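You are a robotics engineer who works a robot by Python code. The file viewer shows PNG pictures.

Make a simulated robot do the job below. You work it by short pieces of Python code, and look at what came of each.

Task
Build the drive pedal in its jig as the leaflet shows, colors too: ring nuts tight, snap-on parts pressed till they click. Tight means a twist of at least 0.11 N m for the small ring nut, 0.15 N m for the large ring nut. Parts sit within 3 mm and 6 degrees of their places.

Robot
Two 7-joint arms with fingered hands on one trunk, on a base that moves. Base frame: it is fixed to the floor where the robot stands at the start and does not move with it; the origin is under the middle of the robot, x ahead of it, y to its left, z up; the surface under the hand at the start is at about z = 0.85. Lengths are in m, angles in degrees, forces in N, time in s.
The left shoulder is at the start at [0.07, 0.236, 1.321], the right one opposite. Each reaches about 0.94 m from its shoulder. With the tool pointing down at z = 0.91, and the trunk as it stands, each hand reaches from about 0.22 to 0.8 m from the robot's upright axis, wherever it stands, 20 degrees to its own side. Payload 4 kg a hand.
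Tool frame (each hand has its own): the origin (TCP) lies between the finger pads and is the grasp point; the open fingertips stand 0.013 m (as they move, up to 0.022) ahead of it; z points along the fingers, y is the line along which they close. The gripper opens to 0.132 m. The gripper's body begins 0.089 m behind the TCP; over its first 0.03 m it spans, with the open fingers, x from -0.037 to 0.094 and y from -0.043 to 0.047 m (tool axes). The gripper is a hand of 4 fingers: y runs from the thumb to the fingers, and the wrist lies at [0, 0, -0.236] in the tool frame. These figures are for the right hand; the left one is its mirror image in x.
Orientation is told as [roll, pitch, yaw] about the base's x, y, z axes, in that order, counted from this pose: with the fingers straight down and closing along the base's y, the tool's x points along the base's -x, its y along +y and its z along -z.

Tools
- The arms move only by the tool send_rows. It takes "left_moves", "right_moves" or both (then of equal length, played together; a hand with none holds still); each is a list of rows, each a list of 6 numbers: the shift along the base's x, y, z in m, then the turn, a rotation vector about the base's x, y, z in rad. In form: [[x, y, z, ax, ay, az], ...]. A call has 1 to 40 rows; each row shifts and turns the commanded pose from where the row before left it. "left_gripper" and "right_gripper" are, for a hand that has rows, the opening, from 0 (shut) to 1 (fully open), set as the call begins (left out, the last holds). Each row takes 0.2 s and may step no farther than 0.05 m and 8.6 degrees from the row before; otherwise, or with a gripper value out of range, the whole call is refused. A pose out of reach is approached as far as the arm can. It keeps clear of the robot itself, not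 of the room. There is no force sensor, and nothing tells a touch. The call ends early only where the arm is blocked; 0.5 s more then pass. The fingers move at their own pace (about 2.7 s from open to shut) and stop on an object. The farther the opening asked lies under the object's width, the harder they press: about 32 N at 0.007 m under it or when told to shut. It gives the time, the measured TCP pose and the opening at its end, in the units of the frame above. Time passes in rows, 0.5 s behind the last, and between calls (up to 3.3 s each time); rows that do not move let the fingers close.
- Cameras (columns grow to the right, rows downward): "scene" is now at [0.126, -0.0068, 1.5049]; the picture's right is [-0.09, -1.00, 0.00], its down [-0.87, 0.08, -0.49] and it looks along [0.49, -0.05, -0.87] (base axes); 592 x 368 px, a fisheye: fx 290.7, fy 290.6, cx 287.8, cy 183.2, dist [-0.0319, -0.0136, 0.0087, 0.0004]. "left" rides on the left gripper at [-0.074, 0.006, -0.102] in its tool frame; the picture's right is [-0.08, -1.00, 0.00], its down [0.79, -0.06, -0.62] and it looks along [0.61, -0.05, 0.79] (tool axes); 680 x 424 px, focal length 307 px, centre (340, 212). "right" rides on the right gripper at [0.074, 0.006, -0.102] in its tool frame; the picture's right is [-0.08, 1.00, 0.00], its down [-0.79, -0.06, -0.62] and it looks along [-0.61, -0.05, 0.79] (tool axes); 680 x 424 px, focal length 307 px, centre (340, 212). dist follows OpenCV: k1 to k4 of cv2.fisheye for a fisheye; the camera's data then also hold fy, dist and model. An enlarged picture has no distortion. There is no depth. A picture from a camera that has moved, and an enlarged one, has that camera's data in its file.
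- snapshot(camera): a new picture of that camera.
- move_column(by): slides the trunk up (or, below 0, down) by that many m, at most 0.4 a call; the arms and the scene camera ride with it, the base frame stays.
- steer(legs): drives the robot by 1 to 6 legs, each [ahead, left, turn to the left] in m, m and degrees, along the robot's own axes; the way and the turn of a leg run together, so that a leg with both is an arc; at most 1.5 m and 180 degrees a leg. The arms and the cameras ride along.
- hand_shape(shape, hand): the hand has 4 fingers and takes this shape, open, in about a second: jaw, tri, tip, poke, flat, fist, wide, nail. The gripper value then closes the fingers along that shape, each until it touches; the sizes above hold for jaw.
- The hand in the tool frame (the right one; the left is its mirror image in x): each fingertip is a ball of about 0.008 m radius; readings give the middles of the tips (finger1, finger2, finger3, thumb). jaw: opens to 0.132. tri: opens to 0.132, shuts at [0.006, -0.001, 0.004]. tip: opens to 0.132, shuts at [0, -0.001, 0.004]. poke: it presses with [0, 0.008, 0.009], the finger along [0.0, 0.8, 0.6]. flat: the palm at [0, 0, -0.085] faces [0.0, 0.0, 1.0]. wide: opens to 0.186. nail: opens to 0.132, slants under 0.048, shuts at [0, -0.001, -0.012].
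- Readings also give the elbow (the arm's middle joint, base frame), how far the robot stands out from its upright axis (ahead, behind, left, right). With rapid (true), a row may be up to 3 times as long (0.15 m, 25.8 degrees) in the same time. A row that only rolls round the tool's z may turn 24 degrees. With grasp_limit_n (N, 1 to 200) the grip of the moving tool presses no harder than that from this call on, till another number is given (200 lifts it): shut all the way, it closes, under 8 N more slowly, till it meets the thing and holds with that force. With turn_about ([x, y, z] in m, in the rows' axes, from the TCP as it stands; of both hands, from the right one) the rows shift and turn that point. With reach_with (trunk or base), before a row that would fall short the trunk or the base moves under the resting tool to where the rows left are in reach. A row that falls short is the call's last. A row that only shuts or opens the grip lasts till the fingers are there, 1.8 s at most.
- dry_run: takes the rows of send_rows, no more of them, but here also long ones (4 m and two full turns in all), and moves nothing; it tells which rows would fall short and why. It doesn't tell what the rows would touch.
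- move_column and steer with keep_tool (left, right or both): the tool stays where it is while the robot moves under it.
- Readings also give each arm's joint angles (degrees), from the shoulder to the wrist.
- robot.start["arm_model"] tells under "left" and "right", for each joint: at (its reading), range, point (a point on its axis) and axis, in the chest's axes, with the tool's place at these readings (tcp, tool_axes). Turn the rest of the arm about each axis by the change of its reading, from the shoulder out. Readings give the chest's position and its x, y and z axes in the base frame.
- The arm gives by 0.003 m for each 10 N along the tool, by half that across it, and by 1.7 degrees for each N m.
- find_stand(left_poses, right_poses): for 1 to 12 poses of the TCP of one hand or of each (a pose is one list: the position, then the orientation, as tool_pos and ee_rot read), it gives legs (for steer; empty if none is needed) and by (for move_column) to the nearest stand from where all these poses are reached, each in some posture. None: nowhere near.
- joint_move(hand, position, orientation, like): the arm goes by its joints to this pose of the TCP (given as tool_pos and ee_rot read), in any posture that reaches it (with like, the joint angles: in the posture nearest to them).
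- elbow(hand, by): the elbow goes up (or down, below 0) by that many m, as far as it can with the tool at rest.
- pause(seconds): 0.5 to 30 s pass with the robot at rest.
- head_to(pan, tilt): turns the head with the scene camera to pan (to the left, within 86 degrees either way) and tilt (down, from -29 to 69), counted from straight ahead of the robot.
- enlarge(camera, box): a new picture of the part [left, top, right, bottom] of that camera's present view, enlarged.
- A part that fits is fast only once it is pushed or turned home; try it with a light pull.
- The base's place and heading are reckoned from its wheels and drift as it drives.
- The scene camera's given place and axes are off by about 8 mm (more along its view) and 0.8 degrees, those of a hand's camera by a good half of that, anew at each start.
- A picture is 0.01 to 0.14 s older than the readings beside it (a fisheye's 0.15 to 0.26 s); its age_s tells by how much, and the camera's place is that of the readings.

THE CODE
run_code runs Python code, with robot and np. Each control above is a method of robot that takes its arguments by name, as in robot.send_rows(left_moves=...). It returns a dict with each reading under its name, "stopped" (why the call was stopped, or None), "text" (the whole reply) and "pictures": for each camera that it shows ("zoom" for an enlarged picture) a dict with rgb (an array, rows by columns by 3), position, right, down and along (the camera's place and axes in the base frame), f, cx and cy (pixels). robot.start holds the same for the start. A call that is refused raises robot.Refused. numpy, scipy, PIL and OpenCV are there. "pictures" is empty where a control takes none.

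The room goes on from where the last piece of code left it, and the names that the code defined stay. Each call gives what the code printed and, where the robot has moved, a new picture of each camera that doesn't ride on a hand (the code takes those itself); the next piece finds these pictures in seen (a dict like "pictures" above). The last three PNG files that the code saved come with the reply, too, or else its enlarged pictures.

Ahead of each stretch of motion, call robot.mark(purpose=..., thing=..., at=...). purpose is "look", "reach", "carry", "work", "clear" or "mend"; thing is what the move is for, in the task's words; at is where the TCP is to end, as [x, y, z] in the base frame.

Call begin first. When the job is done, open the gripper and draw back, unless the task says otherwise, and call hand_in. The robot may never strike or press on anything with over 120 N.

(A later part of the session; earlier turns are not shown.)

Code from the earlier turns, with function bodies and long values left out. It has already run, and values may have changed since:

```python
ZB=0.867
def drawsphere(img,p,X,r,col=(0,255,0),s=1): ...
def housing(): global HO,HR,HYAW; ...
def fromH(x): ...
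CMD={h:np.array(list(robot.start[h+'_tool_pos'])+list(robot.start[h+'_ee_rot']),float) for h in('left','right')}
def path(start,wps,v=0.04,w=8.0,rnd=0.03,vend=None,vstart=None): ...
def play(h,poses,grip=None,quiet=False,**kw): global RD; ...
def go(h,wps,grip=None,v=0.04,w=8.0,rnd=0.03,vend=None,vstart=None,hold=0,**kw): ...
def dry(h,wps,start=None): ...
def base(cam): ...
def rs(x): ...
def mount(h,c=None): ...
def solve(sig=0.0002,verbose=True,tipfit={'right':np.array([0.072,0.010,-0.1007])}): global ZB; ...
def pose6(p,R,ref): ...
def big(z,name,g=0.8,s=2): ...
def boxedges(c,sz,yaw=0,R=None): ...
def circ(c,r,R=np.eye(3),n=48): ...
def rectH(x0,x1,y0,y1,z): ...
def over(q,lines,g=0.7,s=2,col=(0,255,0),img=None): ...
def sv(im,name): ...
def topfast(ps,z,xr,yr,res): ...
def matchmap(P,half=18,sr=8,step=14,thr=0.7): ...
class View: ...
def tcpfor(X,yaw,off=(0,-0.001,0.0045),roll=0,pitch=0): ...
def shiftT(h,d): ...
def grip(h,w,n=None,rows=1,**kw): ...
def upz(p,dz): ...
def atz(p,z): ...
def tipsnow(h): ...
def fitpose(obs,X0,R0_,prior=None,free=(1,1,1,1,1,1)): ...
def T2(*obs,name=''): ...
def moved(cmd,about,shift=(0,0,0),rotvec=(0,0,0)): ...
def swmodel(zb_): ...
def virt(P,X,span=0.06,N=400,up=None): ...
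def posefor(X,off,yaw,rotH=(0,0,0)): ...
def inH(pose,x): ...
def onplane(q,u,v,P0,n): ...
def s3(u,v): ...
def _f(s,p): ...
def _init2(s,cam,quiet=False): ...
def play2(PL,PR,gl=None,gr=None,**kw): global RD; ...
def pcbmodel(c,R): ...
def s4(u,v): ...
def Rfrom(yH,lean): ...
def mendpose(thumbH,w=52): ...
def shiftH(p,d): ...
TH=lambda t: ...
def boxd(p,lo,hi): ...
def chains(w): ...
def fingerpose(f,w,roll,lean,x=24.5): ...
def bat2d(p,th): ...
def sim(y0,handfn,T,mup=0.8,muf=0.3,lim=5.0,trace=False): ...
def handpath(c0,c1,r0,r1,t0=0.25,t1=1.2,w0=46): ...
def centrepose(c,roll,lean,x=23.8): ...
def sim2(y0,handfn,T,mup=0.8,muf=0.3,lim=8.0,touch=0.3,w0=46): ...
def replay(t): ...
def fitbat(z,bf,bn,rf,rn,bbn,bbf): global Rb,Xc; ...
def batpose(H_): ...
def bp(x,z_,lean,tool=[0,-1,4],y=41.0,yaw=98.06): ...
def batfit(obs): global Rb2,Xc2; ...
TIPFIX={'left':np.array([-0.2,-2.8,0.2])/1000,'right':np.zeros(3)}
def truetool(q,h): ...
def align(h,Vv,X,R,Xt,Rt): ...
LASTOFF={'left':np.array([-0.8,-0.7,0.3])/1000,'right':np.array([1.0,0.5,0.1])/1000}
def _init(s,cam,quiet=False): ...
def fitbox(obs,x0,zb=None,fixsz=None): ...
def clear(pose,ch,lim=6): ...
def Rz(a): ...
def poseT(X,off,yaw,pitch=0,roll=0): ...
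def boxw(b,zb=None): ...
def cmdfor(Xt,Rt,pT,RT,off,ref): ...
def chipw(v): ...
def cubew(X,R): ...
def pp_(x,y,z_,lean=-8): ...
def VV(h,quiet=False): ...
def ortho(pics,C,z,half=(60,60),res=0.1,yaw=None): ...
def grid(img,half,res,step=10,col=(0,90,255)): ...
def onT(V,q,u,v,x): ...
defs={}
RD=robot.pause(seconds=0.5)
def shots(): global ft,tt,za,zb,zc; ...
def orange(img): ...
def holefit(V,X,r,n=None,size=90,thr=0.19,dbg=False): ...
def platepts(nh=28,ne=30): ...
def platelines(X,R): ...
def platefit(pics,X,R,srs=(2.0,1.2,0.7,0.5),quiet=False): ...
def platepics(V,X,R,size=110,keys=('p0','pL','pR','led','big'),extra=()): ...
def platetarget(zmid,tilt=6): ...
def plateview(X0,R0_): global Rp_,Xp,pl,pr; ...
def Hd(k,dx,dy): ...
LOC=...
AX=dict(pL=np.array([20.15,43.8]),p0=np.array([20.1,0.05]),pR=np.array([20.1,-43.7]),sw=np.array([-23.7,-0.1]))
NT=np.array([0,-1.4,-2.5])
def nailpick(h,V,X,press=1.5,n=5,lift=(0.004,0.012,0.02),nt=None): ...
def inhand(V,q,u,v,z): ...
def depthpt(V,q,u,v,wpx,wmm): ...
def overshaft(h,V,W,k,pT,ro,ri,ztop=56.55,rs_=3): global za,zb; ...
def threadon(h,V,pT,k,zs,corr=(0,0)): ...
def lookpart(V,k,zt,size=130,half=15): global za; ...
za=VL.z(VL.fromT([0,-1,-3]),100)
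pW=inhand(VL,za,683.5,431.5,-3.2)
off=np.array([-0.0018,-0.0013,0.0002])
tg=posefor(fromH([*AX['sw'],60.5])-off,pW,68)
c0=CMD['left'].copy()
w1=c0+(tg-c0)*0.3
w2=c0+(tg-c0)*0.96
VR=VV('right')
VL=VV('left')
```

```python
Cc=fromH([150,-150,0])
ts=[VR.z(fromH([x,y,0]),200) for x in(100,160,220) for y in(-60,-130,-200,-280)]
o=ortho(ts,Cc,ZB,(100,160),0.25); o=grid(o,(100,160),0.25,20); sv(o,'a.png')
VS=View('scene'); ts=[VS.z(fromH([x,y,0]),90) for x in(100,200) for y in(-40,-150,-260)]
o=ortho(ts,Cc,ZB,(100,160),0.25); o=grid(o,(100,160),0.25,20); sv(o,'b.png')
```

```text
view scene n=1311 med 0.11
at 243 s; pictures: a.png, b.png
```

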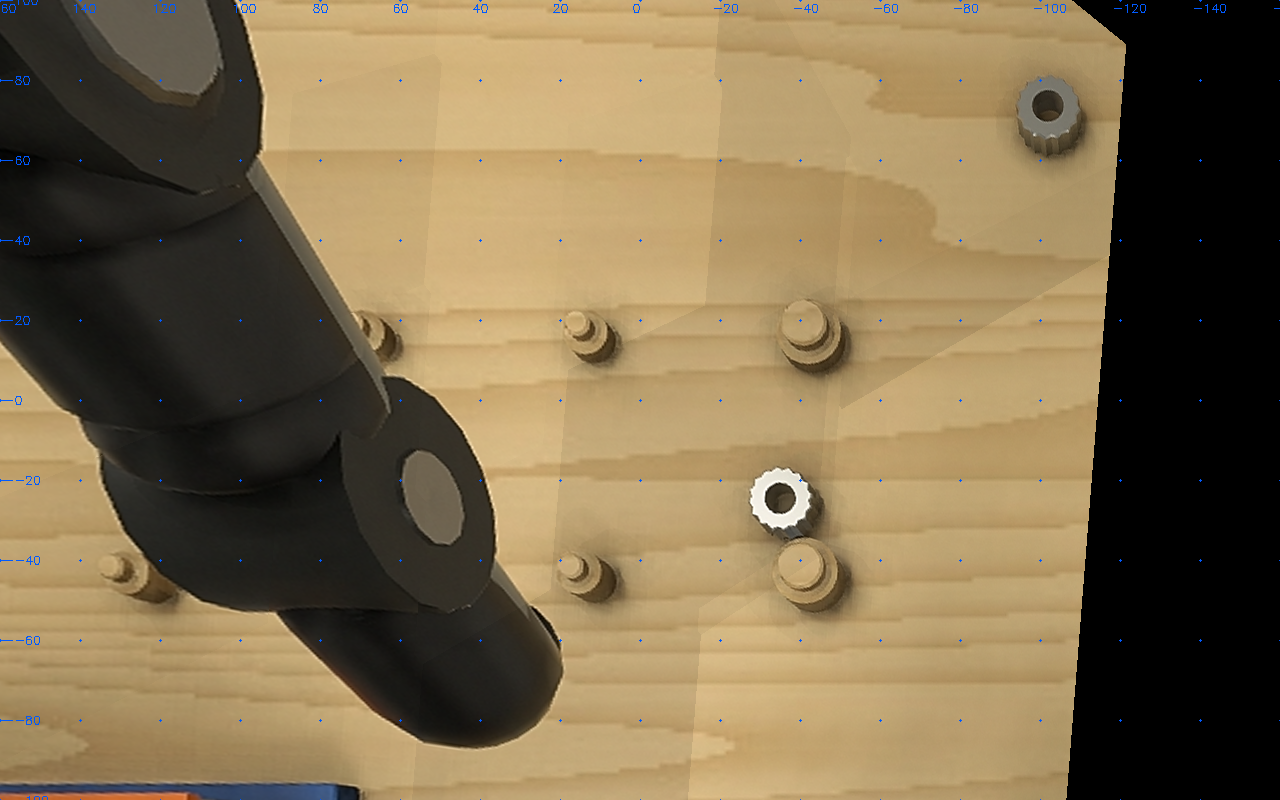

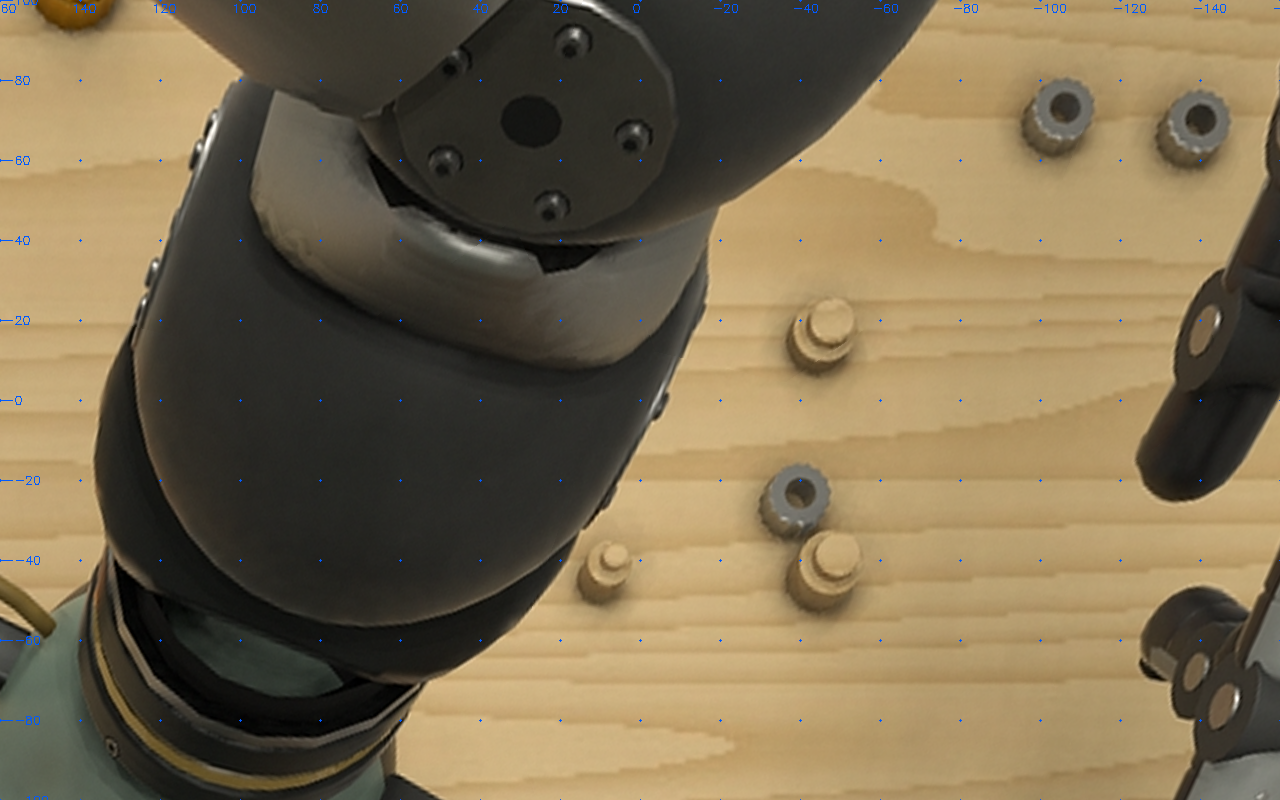

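```python
c0=CMD['left'].copy()
robot.mark(purpose='clear',thing='large washer',at=[float(x) for x in upz(c0,0.03)[:3]])
LASTOFF['left']=np.array([-0.0028,-0.0011,-0.0003])
tg=posefor(upz(LOC['wB'],0.007)-LASTOFF['left'],NT,10)
w1=upz(c0,0.034); w2=c0+(tg-c0)*0.9; w2[2]=ZB+0.062; w2[5]=tg[5]+2
dry('left',[w1,w2,tg])
play('left',[upz(c0,-0.0004),upz(c0,0.002)],grip=0.022)
robot.mark(purpose='reach',thing='small washer',at=[float(tg[0]),float(tg[1]),ZB-0.003])
go('left',[w1,w2,tg],v=0.035,rnd=0.012,vend=0.006,hold=1)
VL=VV('left'); lookpart(VL,'wB',0.7)
VR=VV('right'); big(VR.z(fromH([0,10,40]),72),'c.png',0.8,1)
```

```text
every row is in reach
left fingertips at the last pose, as now bent (base frame): [[0.58, 0.03, 0.873], [0.569, -0.039, 0.885], [0.534, 0.025, 0.873], [0.575, -0.072, 0.887]]
left t=244.8 [ 0.3989 -0.0375  0.9076] [-0.1 -0.3 67.7] off mm [-2.5  0.6 -1.2] deg [-0.1 -0.3 -0.3] w 0.0218 stop None
left t=247.7 [ 0.5727 -0.0548  0.8745] [ 0.  -0.2 10.1] off mm [-1.4 -0.2 -0.5] deg [ 0.  -0.2  0.1] w 0.0218 stop None
view left n=218 med 0.10 | true-cmd mm [-2.57 -1.47 -0.6 ] deg [ 0.08 -0.06 -0.03]
part in tool [ 0.1684 -0.9984  4.1966]
view right n=827 med 0.10 | true-cmd mm [ 0.79  0.66 -0.13] deg [ 0.09 -0.29  0.08]
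at 248 s; pictures: scene, a.png, b.png, c.png
```

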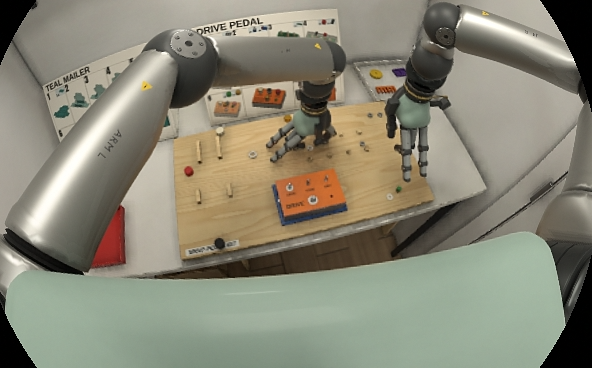

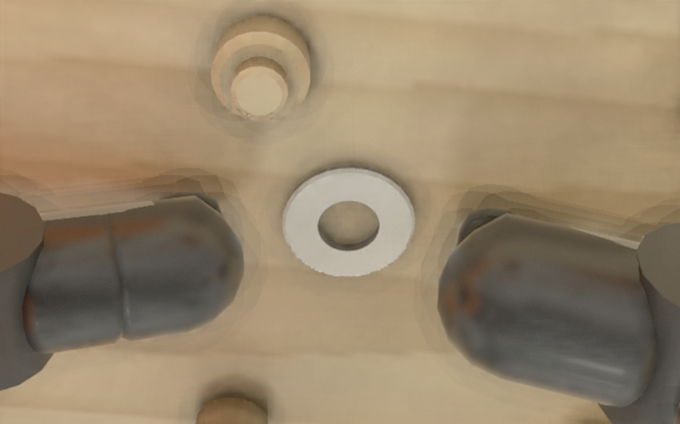

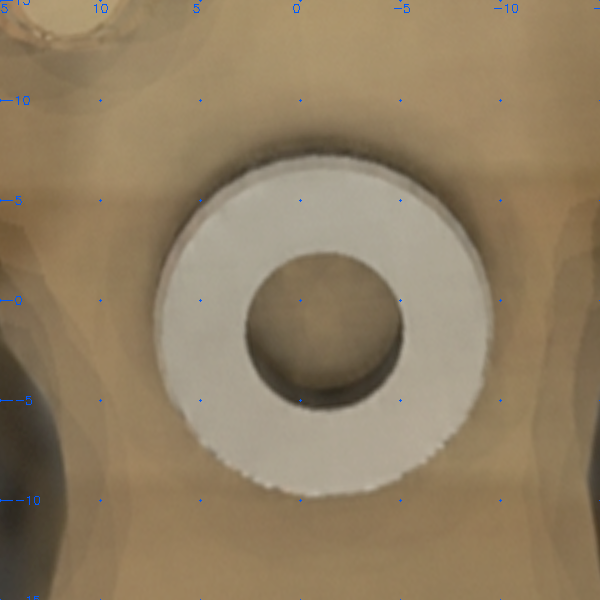

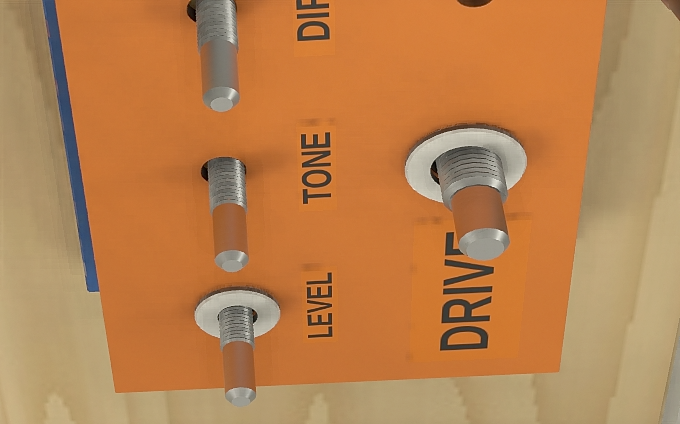

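```python
tg=nailpick('left',VL,LOC['wB']+HR@np.array([-1.1,-1.2,0])/1000)
robot.mark(purpose='carry',thing='small washer',at=[float(x) for x in fromH([*AX['p0'],36])])
play('left',[upz(tg,z) for z in(0.005,0.013,0.021)]); print(RD['left_fingertips'])
VL=VV('left'); za=VL.z(VL.fromT([0,-1,-3]),100); big(za,'a.png',0.6)
```

```text
left t=248.6 [ 0.5691 -0.0553  0.8675] [-0.1 -0.2 10.1] off mm [-3.9  0.2  0.7] deg [-0.1 -0.2  0.1] w 0.0221 stop None
 tips [[-0.0005, 0.0189, -0.0112], [0.0004, -0.0209, -0.0128]]
left t=249.3 [ 0.5695 -0.0551  0.8673] [-0.1 -0.3 10.1] off mm [-3.5  0.4  0.5] deg [-0.1 -0.3  0.1] w 0.0134 stop None
  tips [0.0002, 0.0129, -0.0104] [-0.0001, -0.016, -0.0137]
left t=250.4 [ 0.571  -0.0558  0.8855] [-0.1 -0.2 10.1] off mm [-2.  -0.3 -2.3] deg [-0.1 -0.2  0.1] w 0.0099 stop None
[[-0.0234, 0.0889, -0.0018], [0.0001, 0.0118, -0.0105], [0.0235, 0.0877, -0.001], [0.0002, -0.0158, -0.0119]]
view left n=289 med 0.07 | true-cmd mm [-3.31 -1.   -1.44] deg [ 0.01 -0.07  0.01]
at 250 s; pictures: scene, a.png
```

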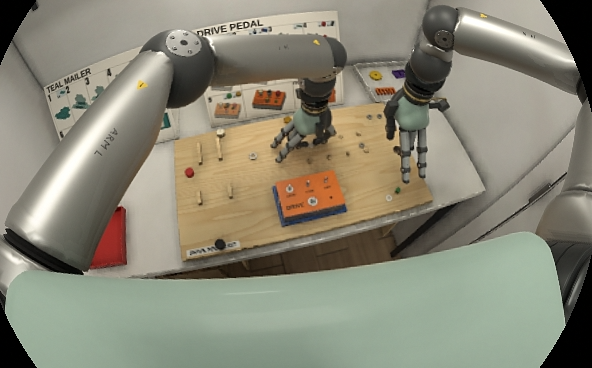

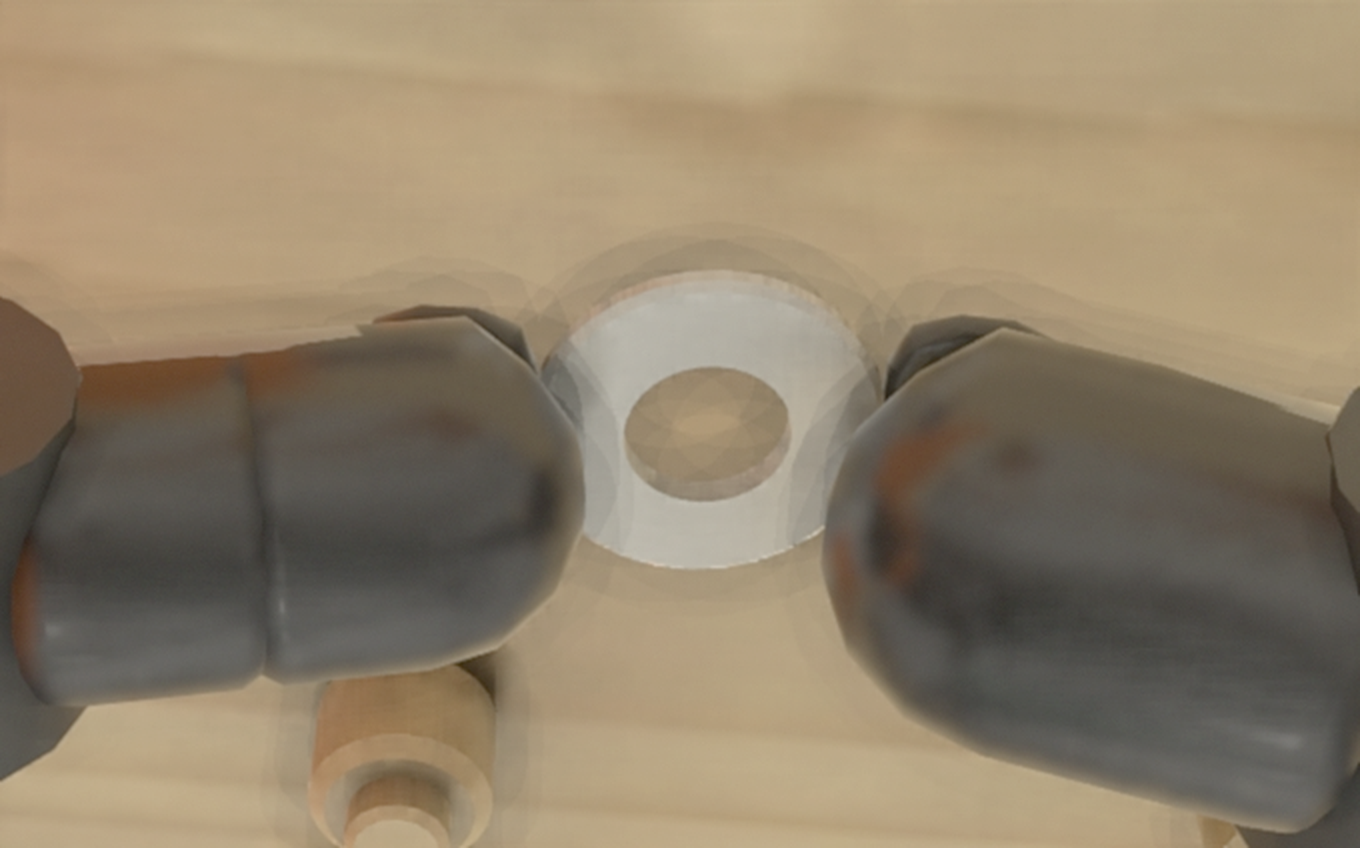

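```python
pW=inhand(VL,za,708,424.5,-3.4); print(pW)
off=np.array([-0.002,0.0001,-0.0001]); LASTOFF['left']=off.copy()
tg=posefor(fromH([*AX['p0'],60.5])-off,pW,-45)
c0=CMD['left'].copy(); w1=c0+(tg-c0)*0.25; w1[2]=ZB+0.07; w2=c0+(tg-c0)*0.95; w2[2]=ZB+0.072; w2[5]=tg[5]+2
dry('left',[w1,w2,tg])
go('left',[w1,w2,tg],v=0.03,rnd=0.025,vend=0.005,hold=1); print(RD['left_fingertips'])
VL=VV('left'); VR=VV('right')
qb=overshaft('left',VL,VR,'p0',pW,8.35,3.9)
```

```text
[-0.4246 -2.2429 -3.4   ]
every row is in reach
left fingertips at the last pose, as now bent (base frame): [[0.523, 0.015, 0.929], [0.453, -0.023, 0.938], [0.489, 0.047, 0.928], [0.433, -0.042, 0.939]]
left t=253.0 [ 0.4436 -0.0318  0.9268] [  0.1  -0.1 -45. ] off mm [-3.3 -0.1 -0.6] deg [ 0.1 -0.1  0. ] w 0.0099 stop None
[[-0.0234, 0.0849, 0.0008], [0.0001, 0.0118, -0.0105], [0.0227, 0.0824, 0.0013], [0.0002, -0.0158, -0.0119]]
view left n=153 med 0.07 | true-cmd mm [-2.82  0.29 -0.58] deg [ 0.07  0.07 -0.04]
view right n=752 med 0.11 | true-cmd mm [ 0.65  0.81 -0.1 ] deg [ 0.11 -0.28  0.08]
part H [19.32  0.34 60.01] axis [20.1   0.05]
at 253 s; pictures: scene, a.png, b.png
```

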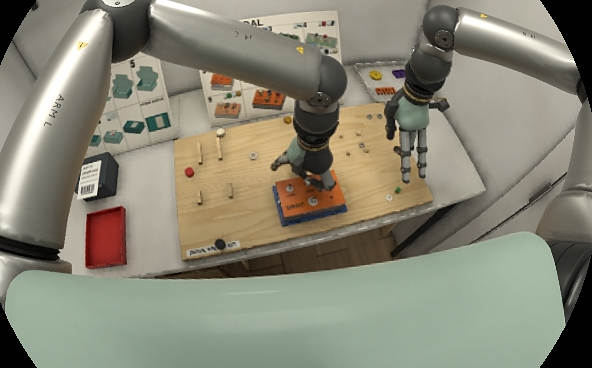

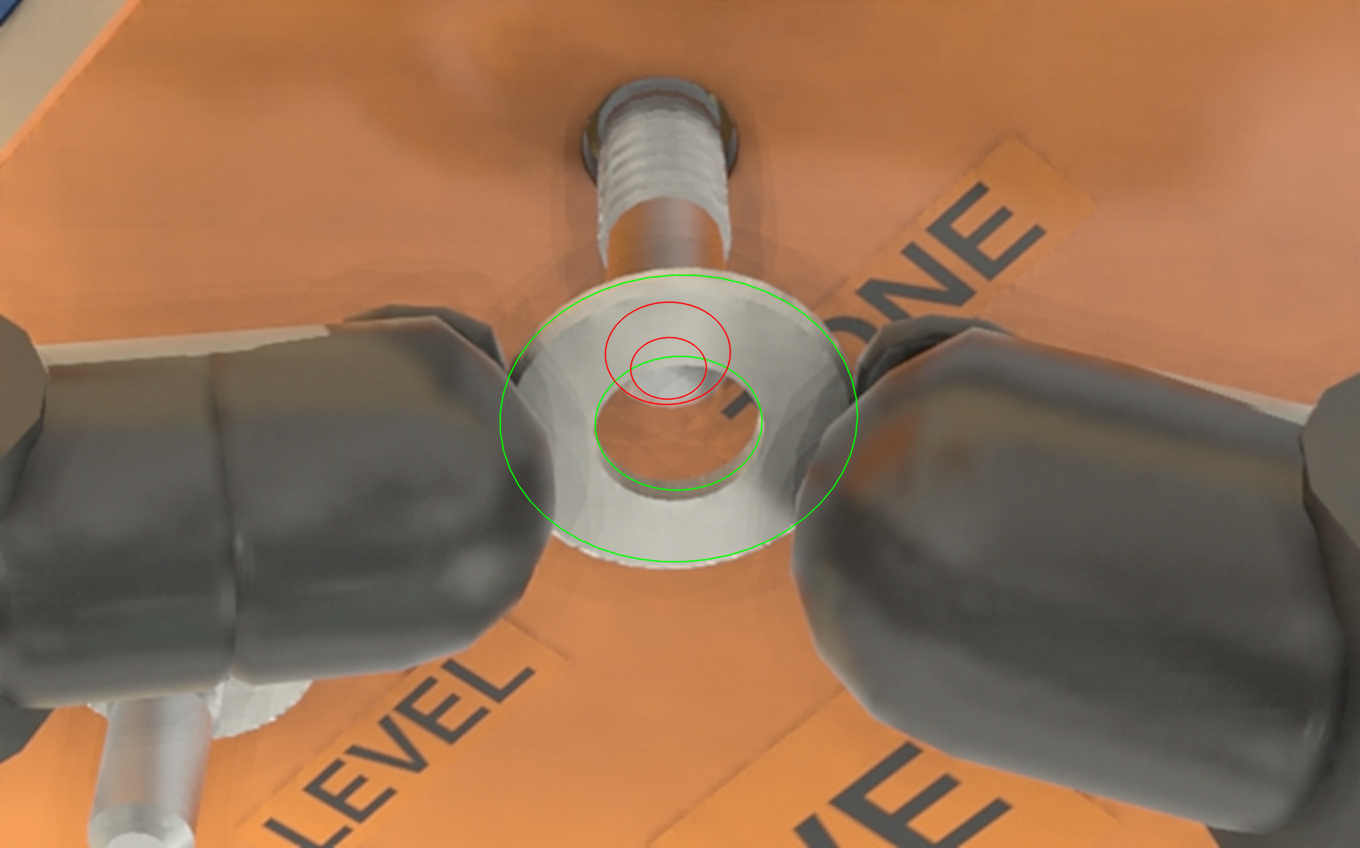

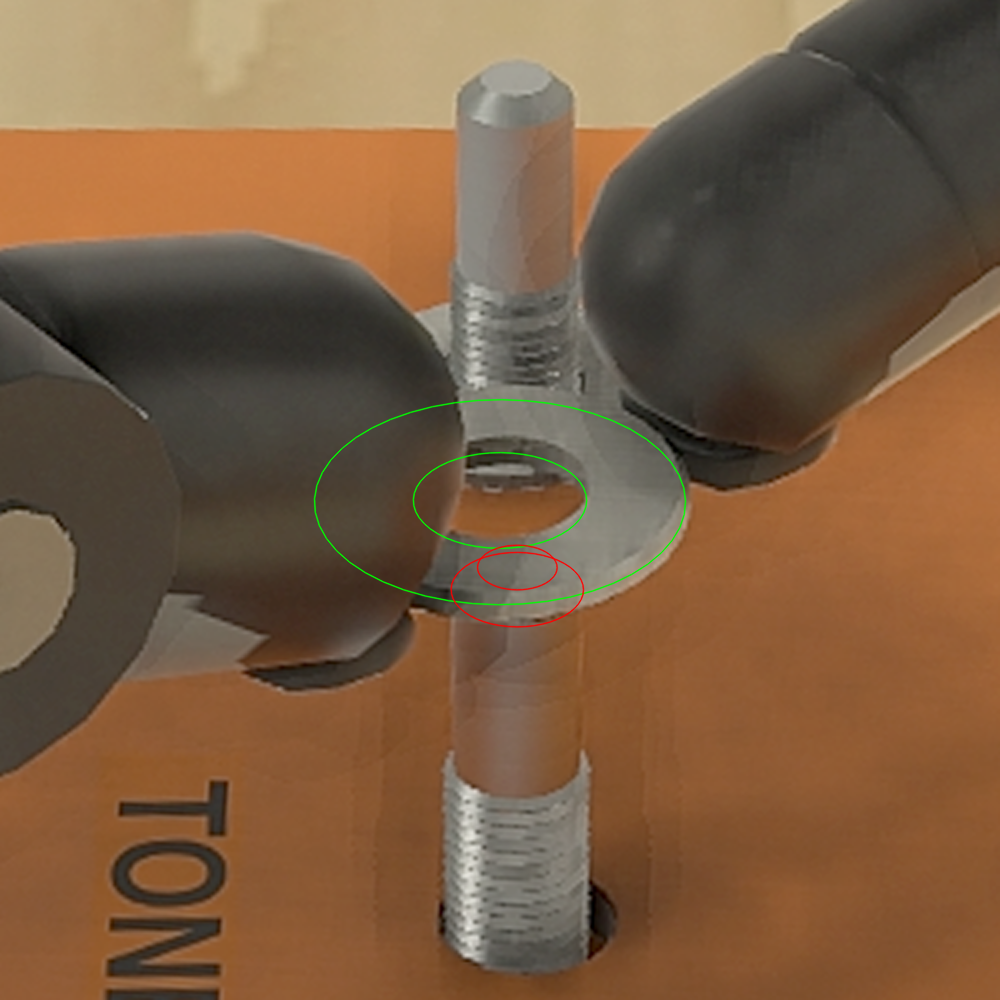

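```python
threadon('left',VL,pW,'p0',[58.5,55,51,47.5,44.5,41.5,39.0],corr=(-0.2,0.0))
VL=VV('left'); qb=overshaft('left',VL,VR,'p0',pW,8.35,3.9)
```

```text
left t=254.7 [ 0.4455 -0.0316  0.9061] [  0.   0. -45.] off mm [-2.   0.3 -0.2] deg [0. 0. 0.] w 0.0099 stop None
view left n=146 med 0.08 | true-cmd mm [-2.01  0.22  0.08] deg [ 0.03  0.1  -0.  ]
part H [20.69 -0.13 39.66] axis [20.1   0.05]
at 255 s; pictures: scene, a.png, b.png
```

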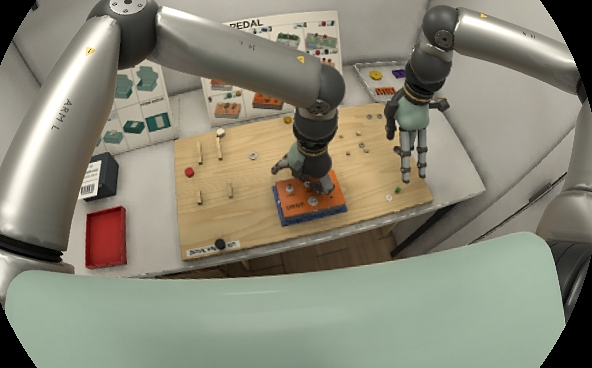

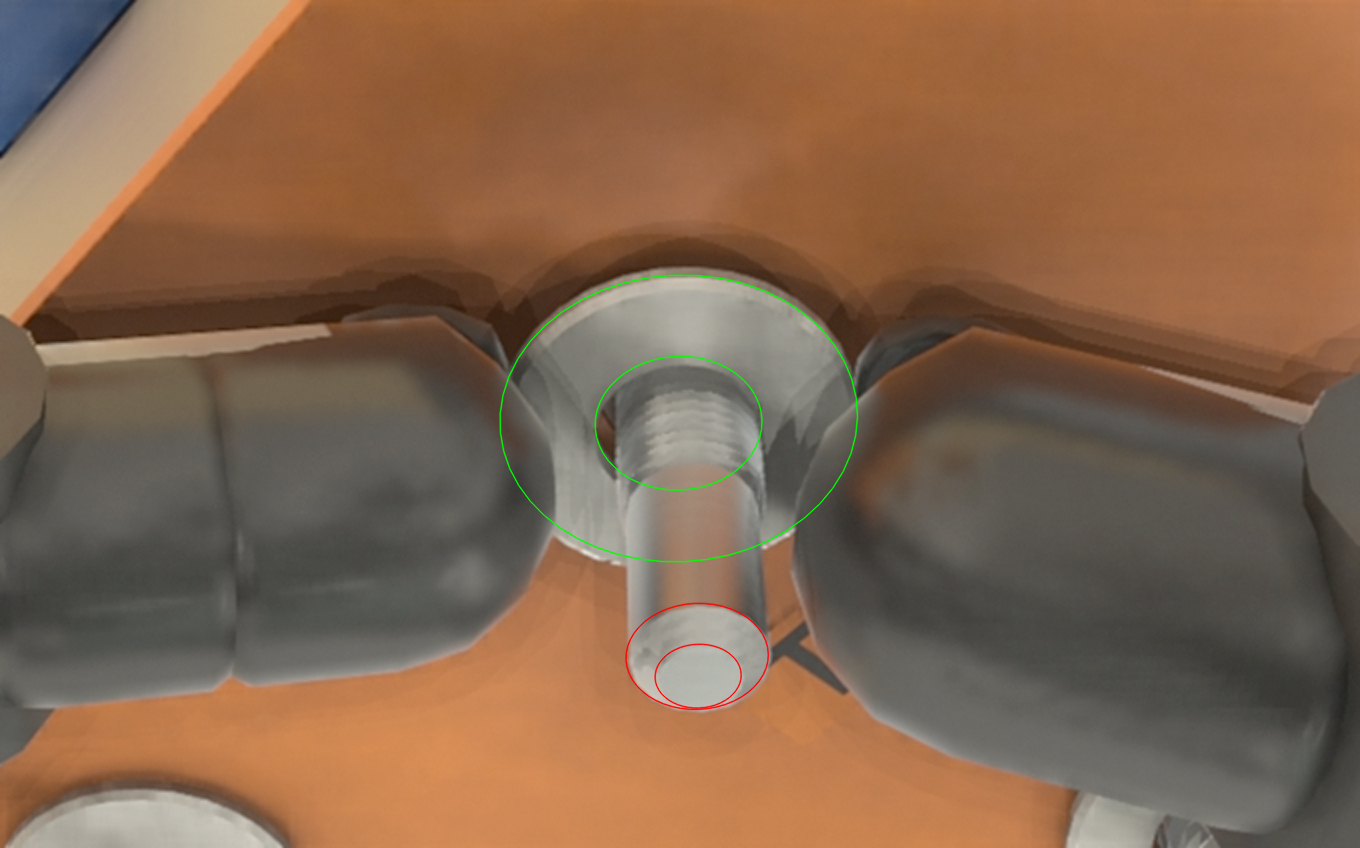

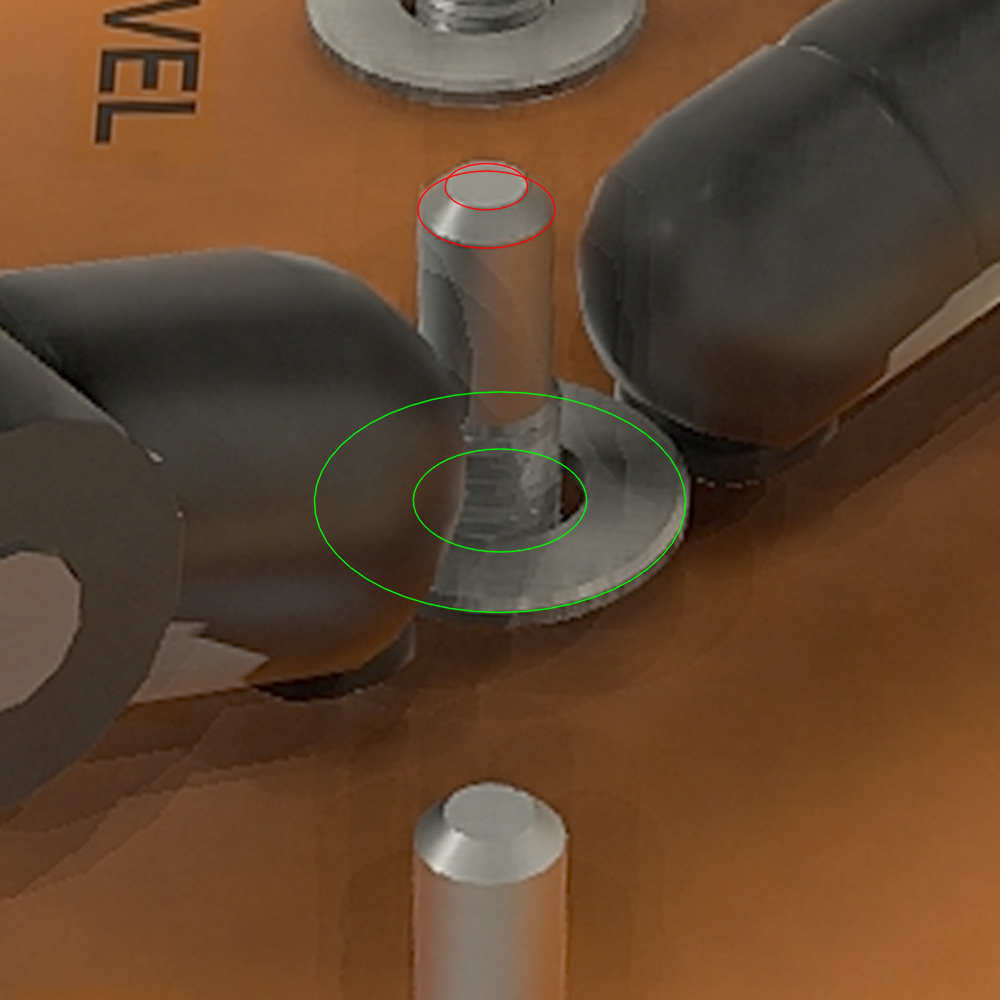

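```python
c0=CMD['left'].copy()
robot.mark(purpose='clear',thing='small washer',at=[float(x) for x in upz(c0,0.03)[:3]])
play('left',[upz(c0,-0.0004),upz(c0,0.002),upz(c0,0.012),upz(c0,0.026)],grip=0.021)
LASTOFF['left']=np.array([-0.0028,-0.0017,-0.0003]); LASTOFF['right']=np.array([0.001,0.0005,0.0])
tl=posefor(upz(LOC['nL'],0.016)-LASTOFF['left'],NT,-20)
tr=posefor(upz(LOC['wC'],0.007)-LASTOFF['right'],NT,98)
robot.mark(purpose='reach',thing='small washer',at=[float(tr[0]),float(tr[1]),ZB-0.003])
RD=robot.hand_shape(shape='nail',hand='right')
c0=CMD['left'].copy(); w1=c0+(tl-c0)*0.04; w1[2]=ZB+0.074; w2=c0+(tl-c0)*0.85; w2[2]=ZB+0.06
r0=CMD['right'].copy(); v1=r0+(tr-r0)*0.9; v1[2]=ZB+0.05
dry('left',[w1,w2,tl]); dry('right',[v1,tr])
PL=path(c0,[w1,w2,tl],v=0.025,vend=0.006); PR=path(r0,[v1,tr],v=0.016,vend=0.005)
print(len(PL),len(PR))
play2(PL,PR+[PR[-1]],gl=0.027,gr=0.021)
print(RD['right_fingertips'])
VR=VV('right'); lookpart(VR,'wC',0.7)
```

```text
left t=256.8 [ 0.4449 -0.0319  0.9319] [ -0.1  -0.2 -45. ] off mm [-2.6  0.  -0.4] deg [-0.1 -0.2  0. ] w 0.021 stop None
every row is in reach
left fingertips at the last pose, as now bent (base frame): [[0.618, 0.186, 0.896], [0.567, 0.114, 0.894], [0.573, 0.199, 0.893], [0.554, 0.078, 0.895]]
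every row is in reach
right fingertips at the last pose, as now bent (base frame): [[0.306, -0.278, 0.887], [0.332, -0.252, 0.869], [0.3, -0.233, 0.887], [0.475, -0.232, 0.87]]
10 11
left t=260.6 [0.5615 0.0978 0.8831] [  0.1   0.2 -19.9] off mm [-2.   1.3 -0.9] deg [0.1 0.2 0.1] w 0.0254 stop None
right t=260.6 [ 0.4025 -0.2422  0.8749] [ 0.1 -0.3 98.2] off mm [-1.9 -0.5  0.2] deg [ 0.1 -0.3  0.2] w 0.0208 stop None
[[0.0226, 0.1012, -0.0114], [0.0004, 0.0153, -0.0117], [-0.0223, 0.1011, -0.0111], [0.0005, -0.0207, -0.0133]]
view right n=260 med 0.06 | true-cmd mm [-0.13  0.69  0.26] deg [ 0.08 -0.28  0.08]
part in tool [ 0.37  -2.499  4.751]
at 261 s; pictures: scene, a.png, b.png
```

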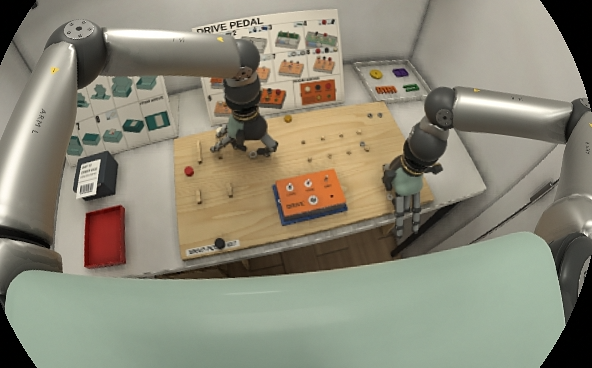

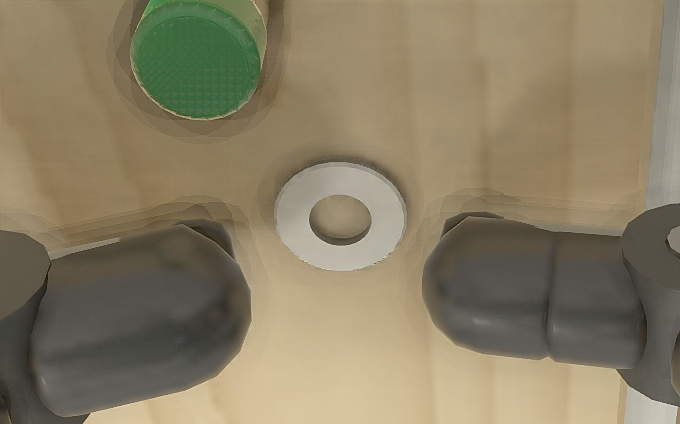

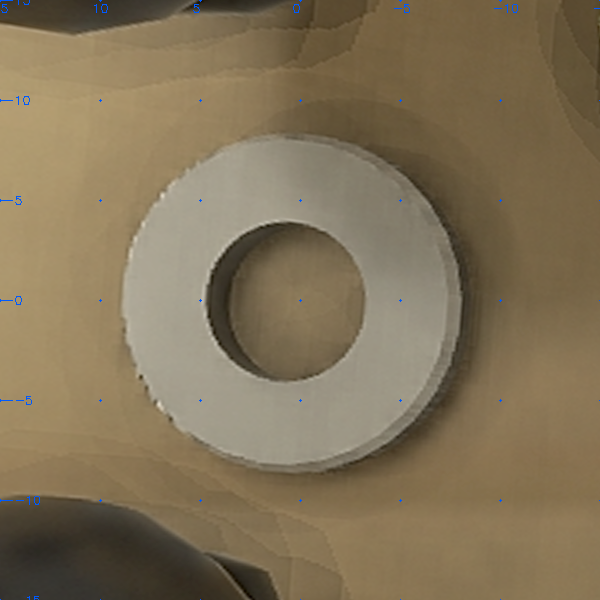

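```python
im=over(za,[],0.6)
for i,r_ in((1,0.008),(3,0.0093)): drawsphere(im,za,VR.fromT(np.array(RD['right_fingertips'][i])*1000),r_,s=2)
VL=VV('left'); zl=VL.z(VL.fromT([0,-1.4,4.7]),130); im2=over(zl,[],0.6)
for i,r_ in((1,0.008),(3,0.0093)): drawsphere(im2,zl,VL.fromT(np.array(RD['left_fingertips'][i])*1000),r_,s=2)
sv(np.vstack([im[300:848],im2[100:848]]),'a.png')
print(TIPFIX, defs['truetool'][1], defs['mount'][1])
```

```text
view left n=388 med 0.11 | true-cmd mm [-1.99 -0.51 -0.55] deg [ 0.11  0.25 -0.03]
{'left': array([-0.0002, -0.0028,  0.0002]), 'right': array([0., 0., 0.])} def truetool(q,h):
    mp,mR=mount(h); R=Rcam(q)@mR.T; return q['position']-R@mp+R@TIPFIX[h],R def mount(h,c=None):
    c=CAL[h] if c is None else c; p,R=NOM[h]; return p+R@c[:3],R@Rot.from_rotvec(c[3:]).as_matrix()
at 261 s; pictures: a.png
```

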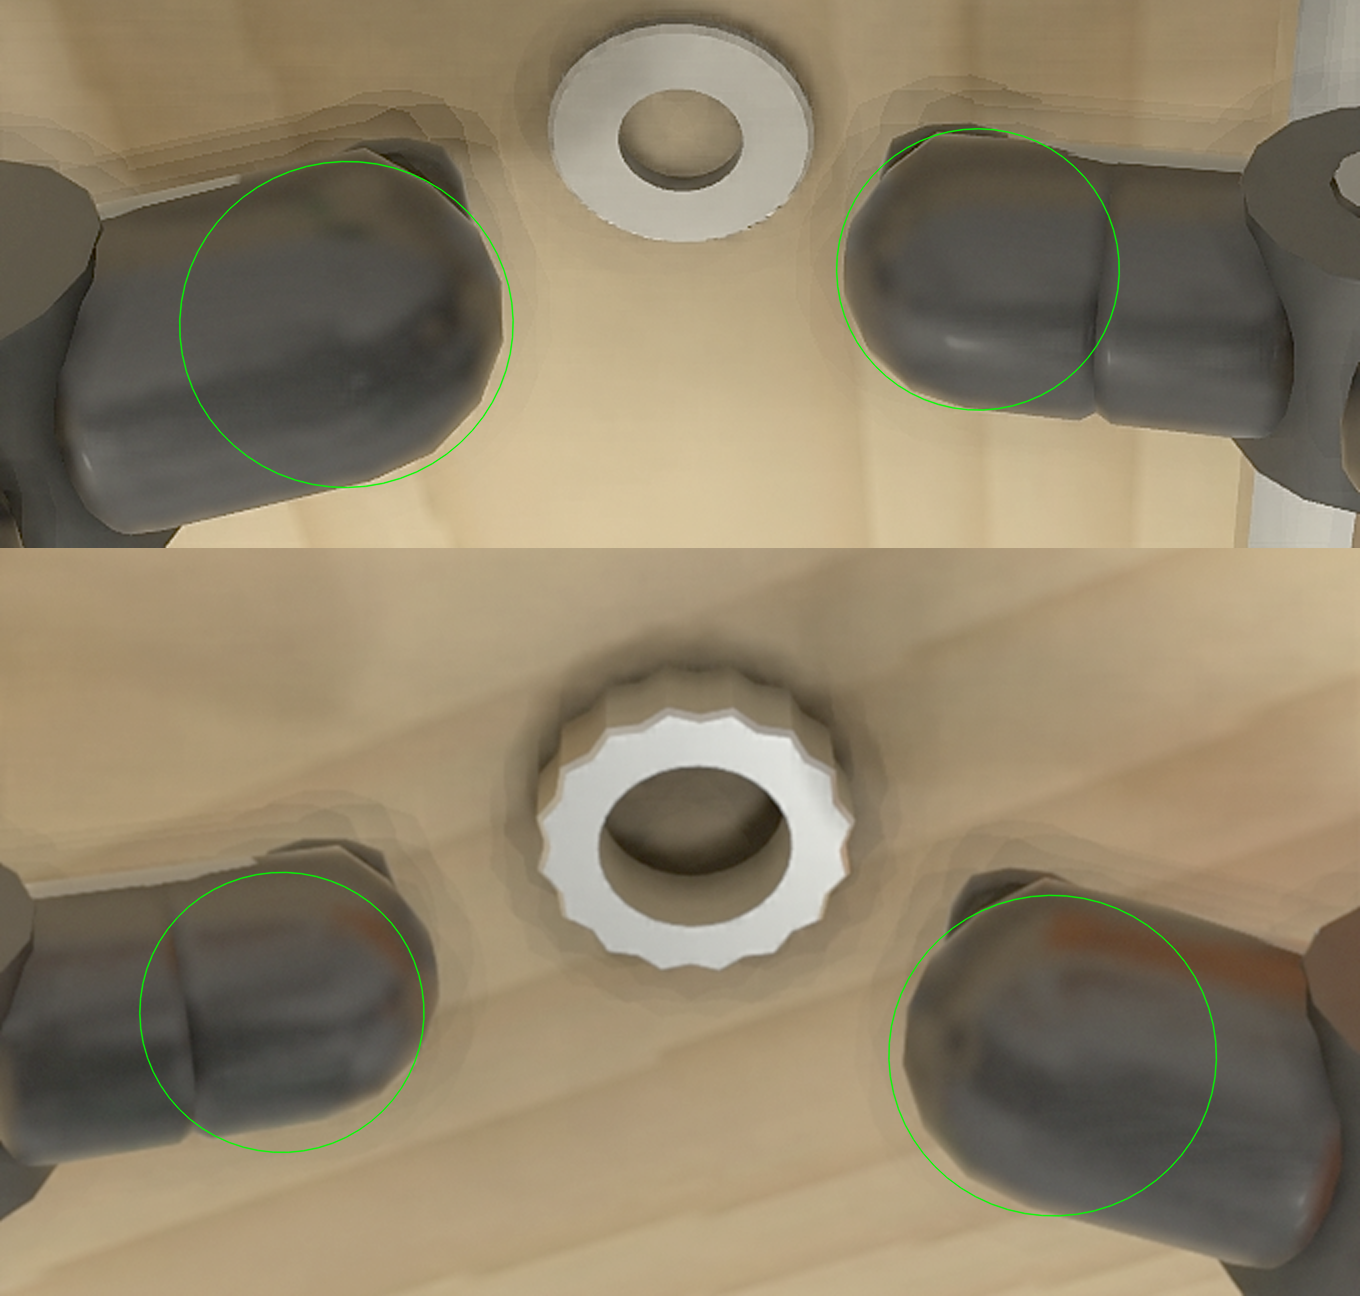

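```python
NTR=np.array([-0.4,-2.3,-3.1])
tg=nailpick('right',VR,LOC['wC']+HR@np.array([-0.1,0.3,0])/1000,nt=NTR)
robot.mark(purpose='carry',thing='small washer',at=[float(x) for x in fromH([*AX['pR'],36])])
play('right',[upz(tg,z) for z in(0.005,0.013,0.021)]); print(RD['right_fingertips'])
VR=VV('right'); za=VR.z(VR.fromT([0,-1,-3]),100); big(za,'a.png',0.6)
```

```text
right t=261.4 [ 0.4049 -0.2432  0.8666] [ 0.  -0.2 98.2] off mm [ 0.3 -1.1  1.3] deg [ 0.  -0.2  0.2] w 0.0208 stop None
 tips [[-0.0006, 0.0181, -0.0105], [0.0003, -0.0199, -0.0117]]
right t=262.1 [ 0.405  -0.2427  0.8666] [ 0.  -0.3 98.2] off mm [ 0.4 -0.6  1.3] deg [ 0.  -0.3  0.2] w 0.0124 stop None
  tips [0.0009, 0.0135, -0.0108] [-0.0003, -0.0161, -0.0118]
right t=263.2 [ 0.4034 -0.2433  0.888 ] [ 0.  -0.3 98.1] off mm [-1.2 -1.2  1.7] deg [ 0.  -0.3  0.1] w 0.0102 stop None
[[0.0235, 0.0891, -0.0014], [-0.0001, 0.012, -0.0118], [-0.0235, 0.0904, -0.0015], [-0.0003, -0.0161, -0.0118]]
view right n=322 med 0.06 | true-cmd mm [-0.04  0.02  0.65] deg [ 0.03 -0.28  0.04]
at 263 s; pictures: scene, a.png
```

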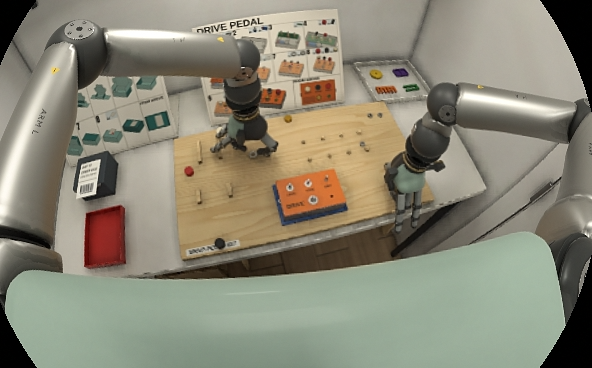

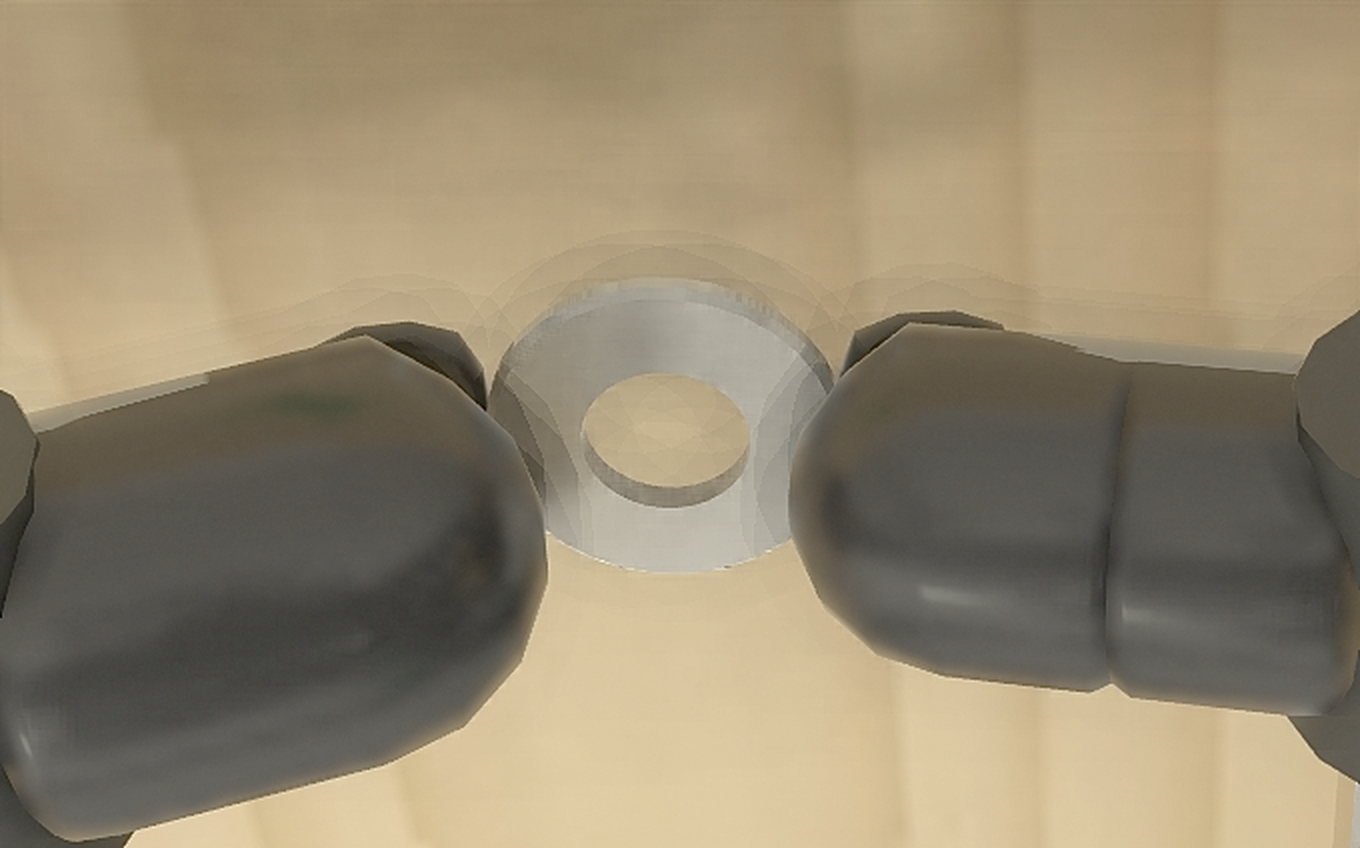

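```python
pW=inhand(VR,za,665.5,431,-3.7); print(pW,depthpt(VR,za,665.5,431,168,7.8))
off=np.array([0.0008,0.0,0.0003]); LASTOFF['right']=off.copy()
tg=posefor(fromH([*AX['pR'],60.5])-off,pW,138)
c0=CMD['right'].copy(); w1=c0+(tg-c0)*0.2; w1[2]=ZB+0.07; w2=c0+(tg-c0)*0.95; w2[2]=ZB+0.072; w2[5]=tg[5]-2
dry('right',[w1,w2,tg])
go('right',[w1,w2,tg],v=0.03,rnd=0.025,vend=0.005,hold=1); print(RD['right_fingertips'])
VR=VV('right'); VL=VV('left')
qb=overshaft('right',VR,VL,'pR',pW,8.35,3.9)
```

```text
[ 0.1374 -1.5795 -3.7   ] [ 0.5923 -1.5072 -4.3118]
every row is in reach
right fingertips at the last pose, as now bent (base frame): [[0.405, -0.16, 0.929], [0.439, -0.087, 0.938], [0.37, -0.129, 0.929], [0.458, -0.066, 0.939]]
right t=265.5 [ 0.4473 -0.0783  0.9261] [ -0.1   0.2 138. ] off mm [-0.5 -0.4 -0.6] deg [-0.1  0.2  0. ] w 0.0102 stop None
[[0.023, 0.0826, 0.0025], [-0.0001, 0.012, -0.0118], [-0.0228, 0.0861, 0.0011], [-0.0003, -0.0161, -0.0118]]
view right n=299 med 0.08 | true-cmd mm [ 0.65 -1.2   0.37] deg [-0.08  0.15  0.  ]
view left n=386 med 0.10 | true-cmd mm [-2.35 -0.69 -0.38] deg [ 0.09  0.27 -0.02]
part H [ 19.77 -44.87  60.58] axis [ 20.1 -43.7]
at 265 s; pictures: scene, a.png, b.png
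```

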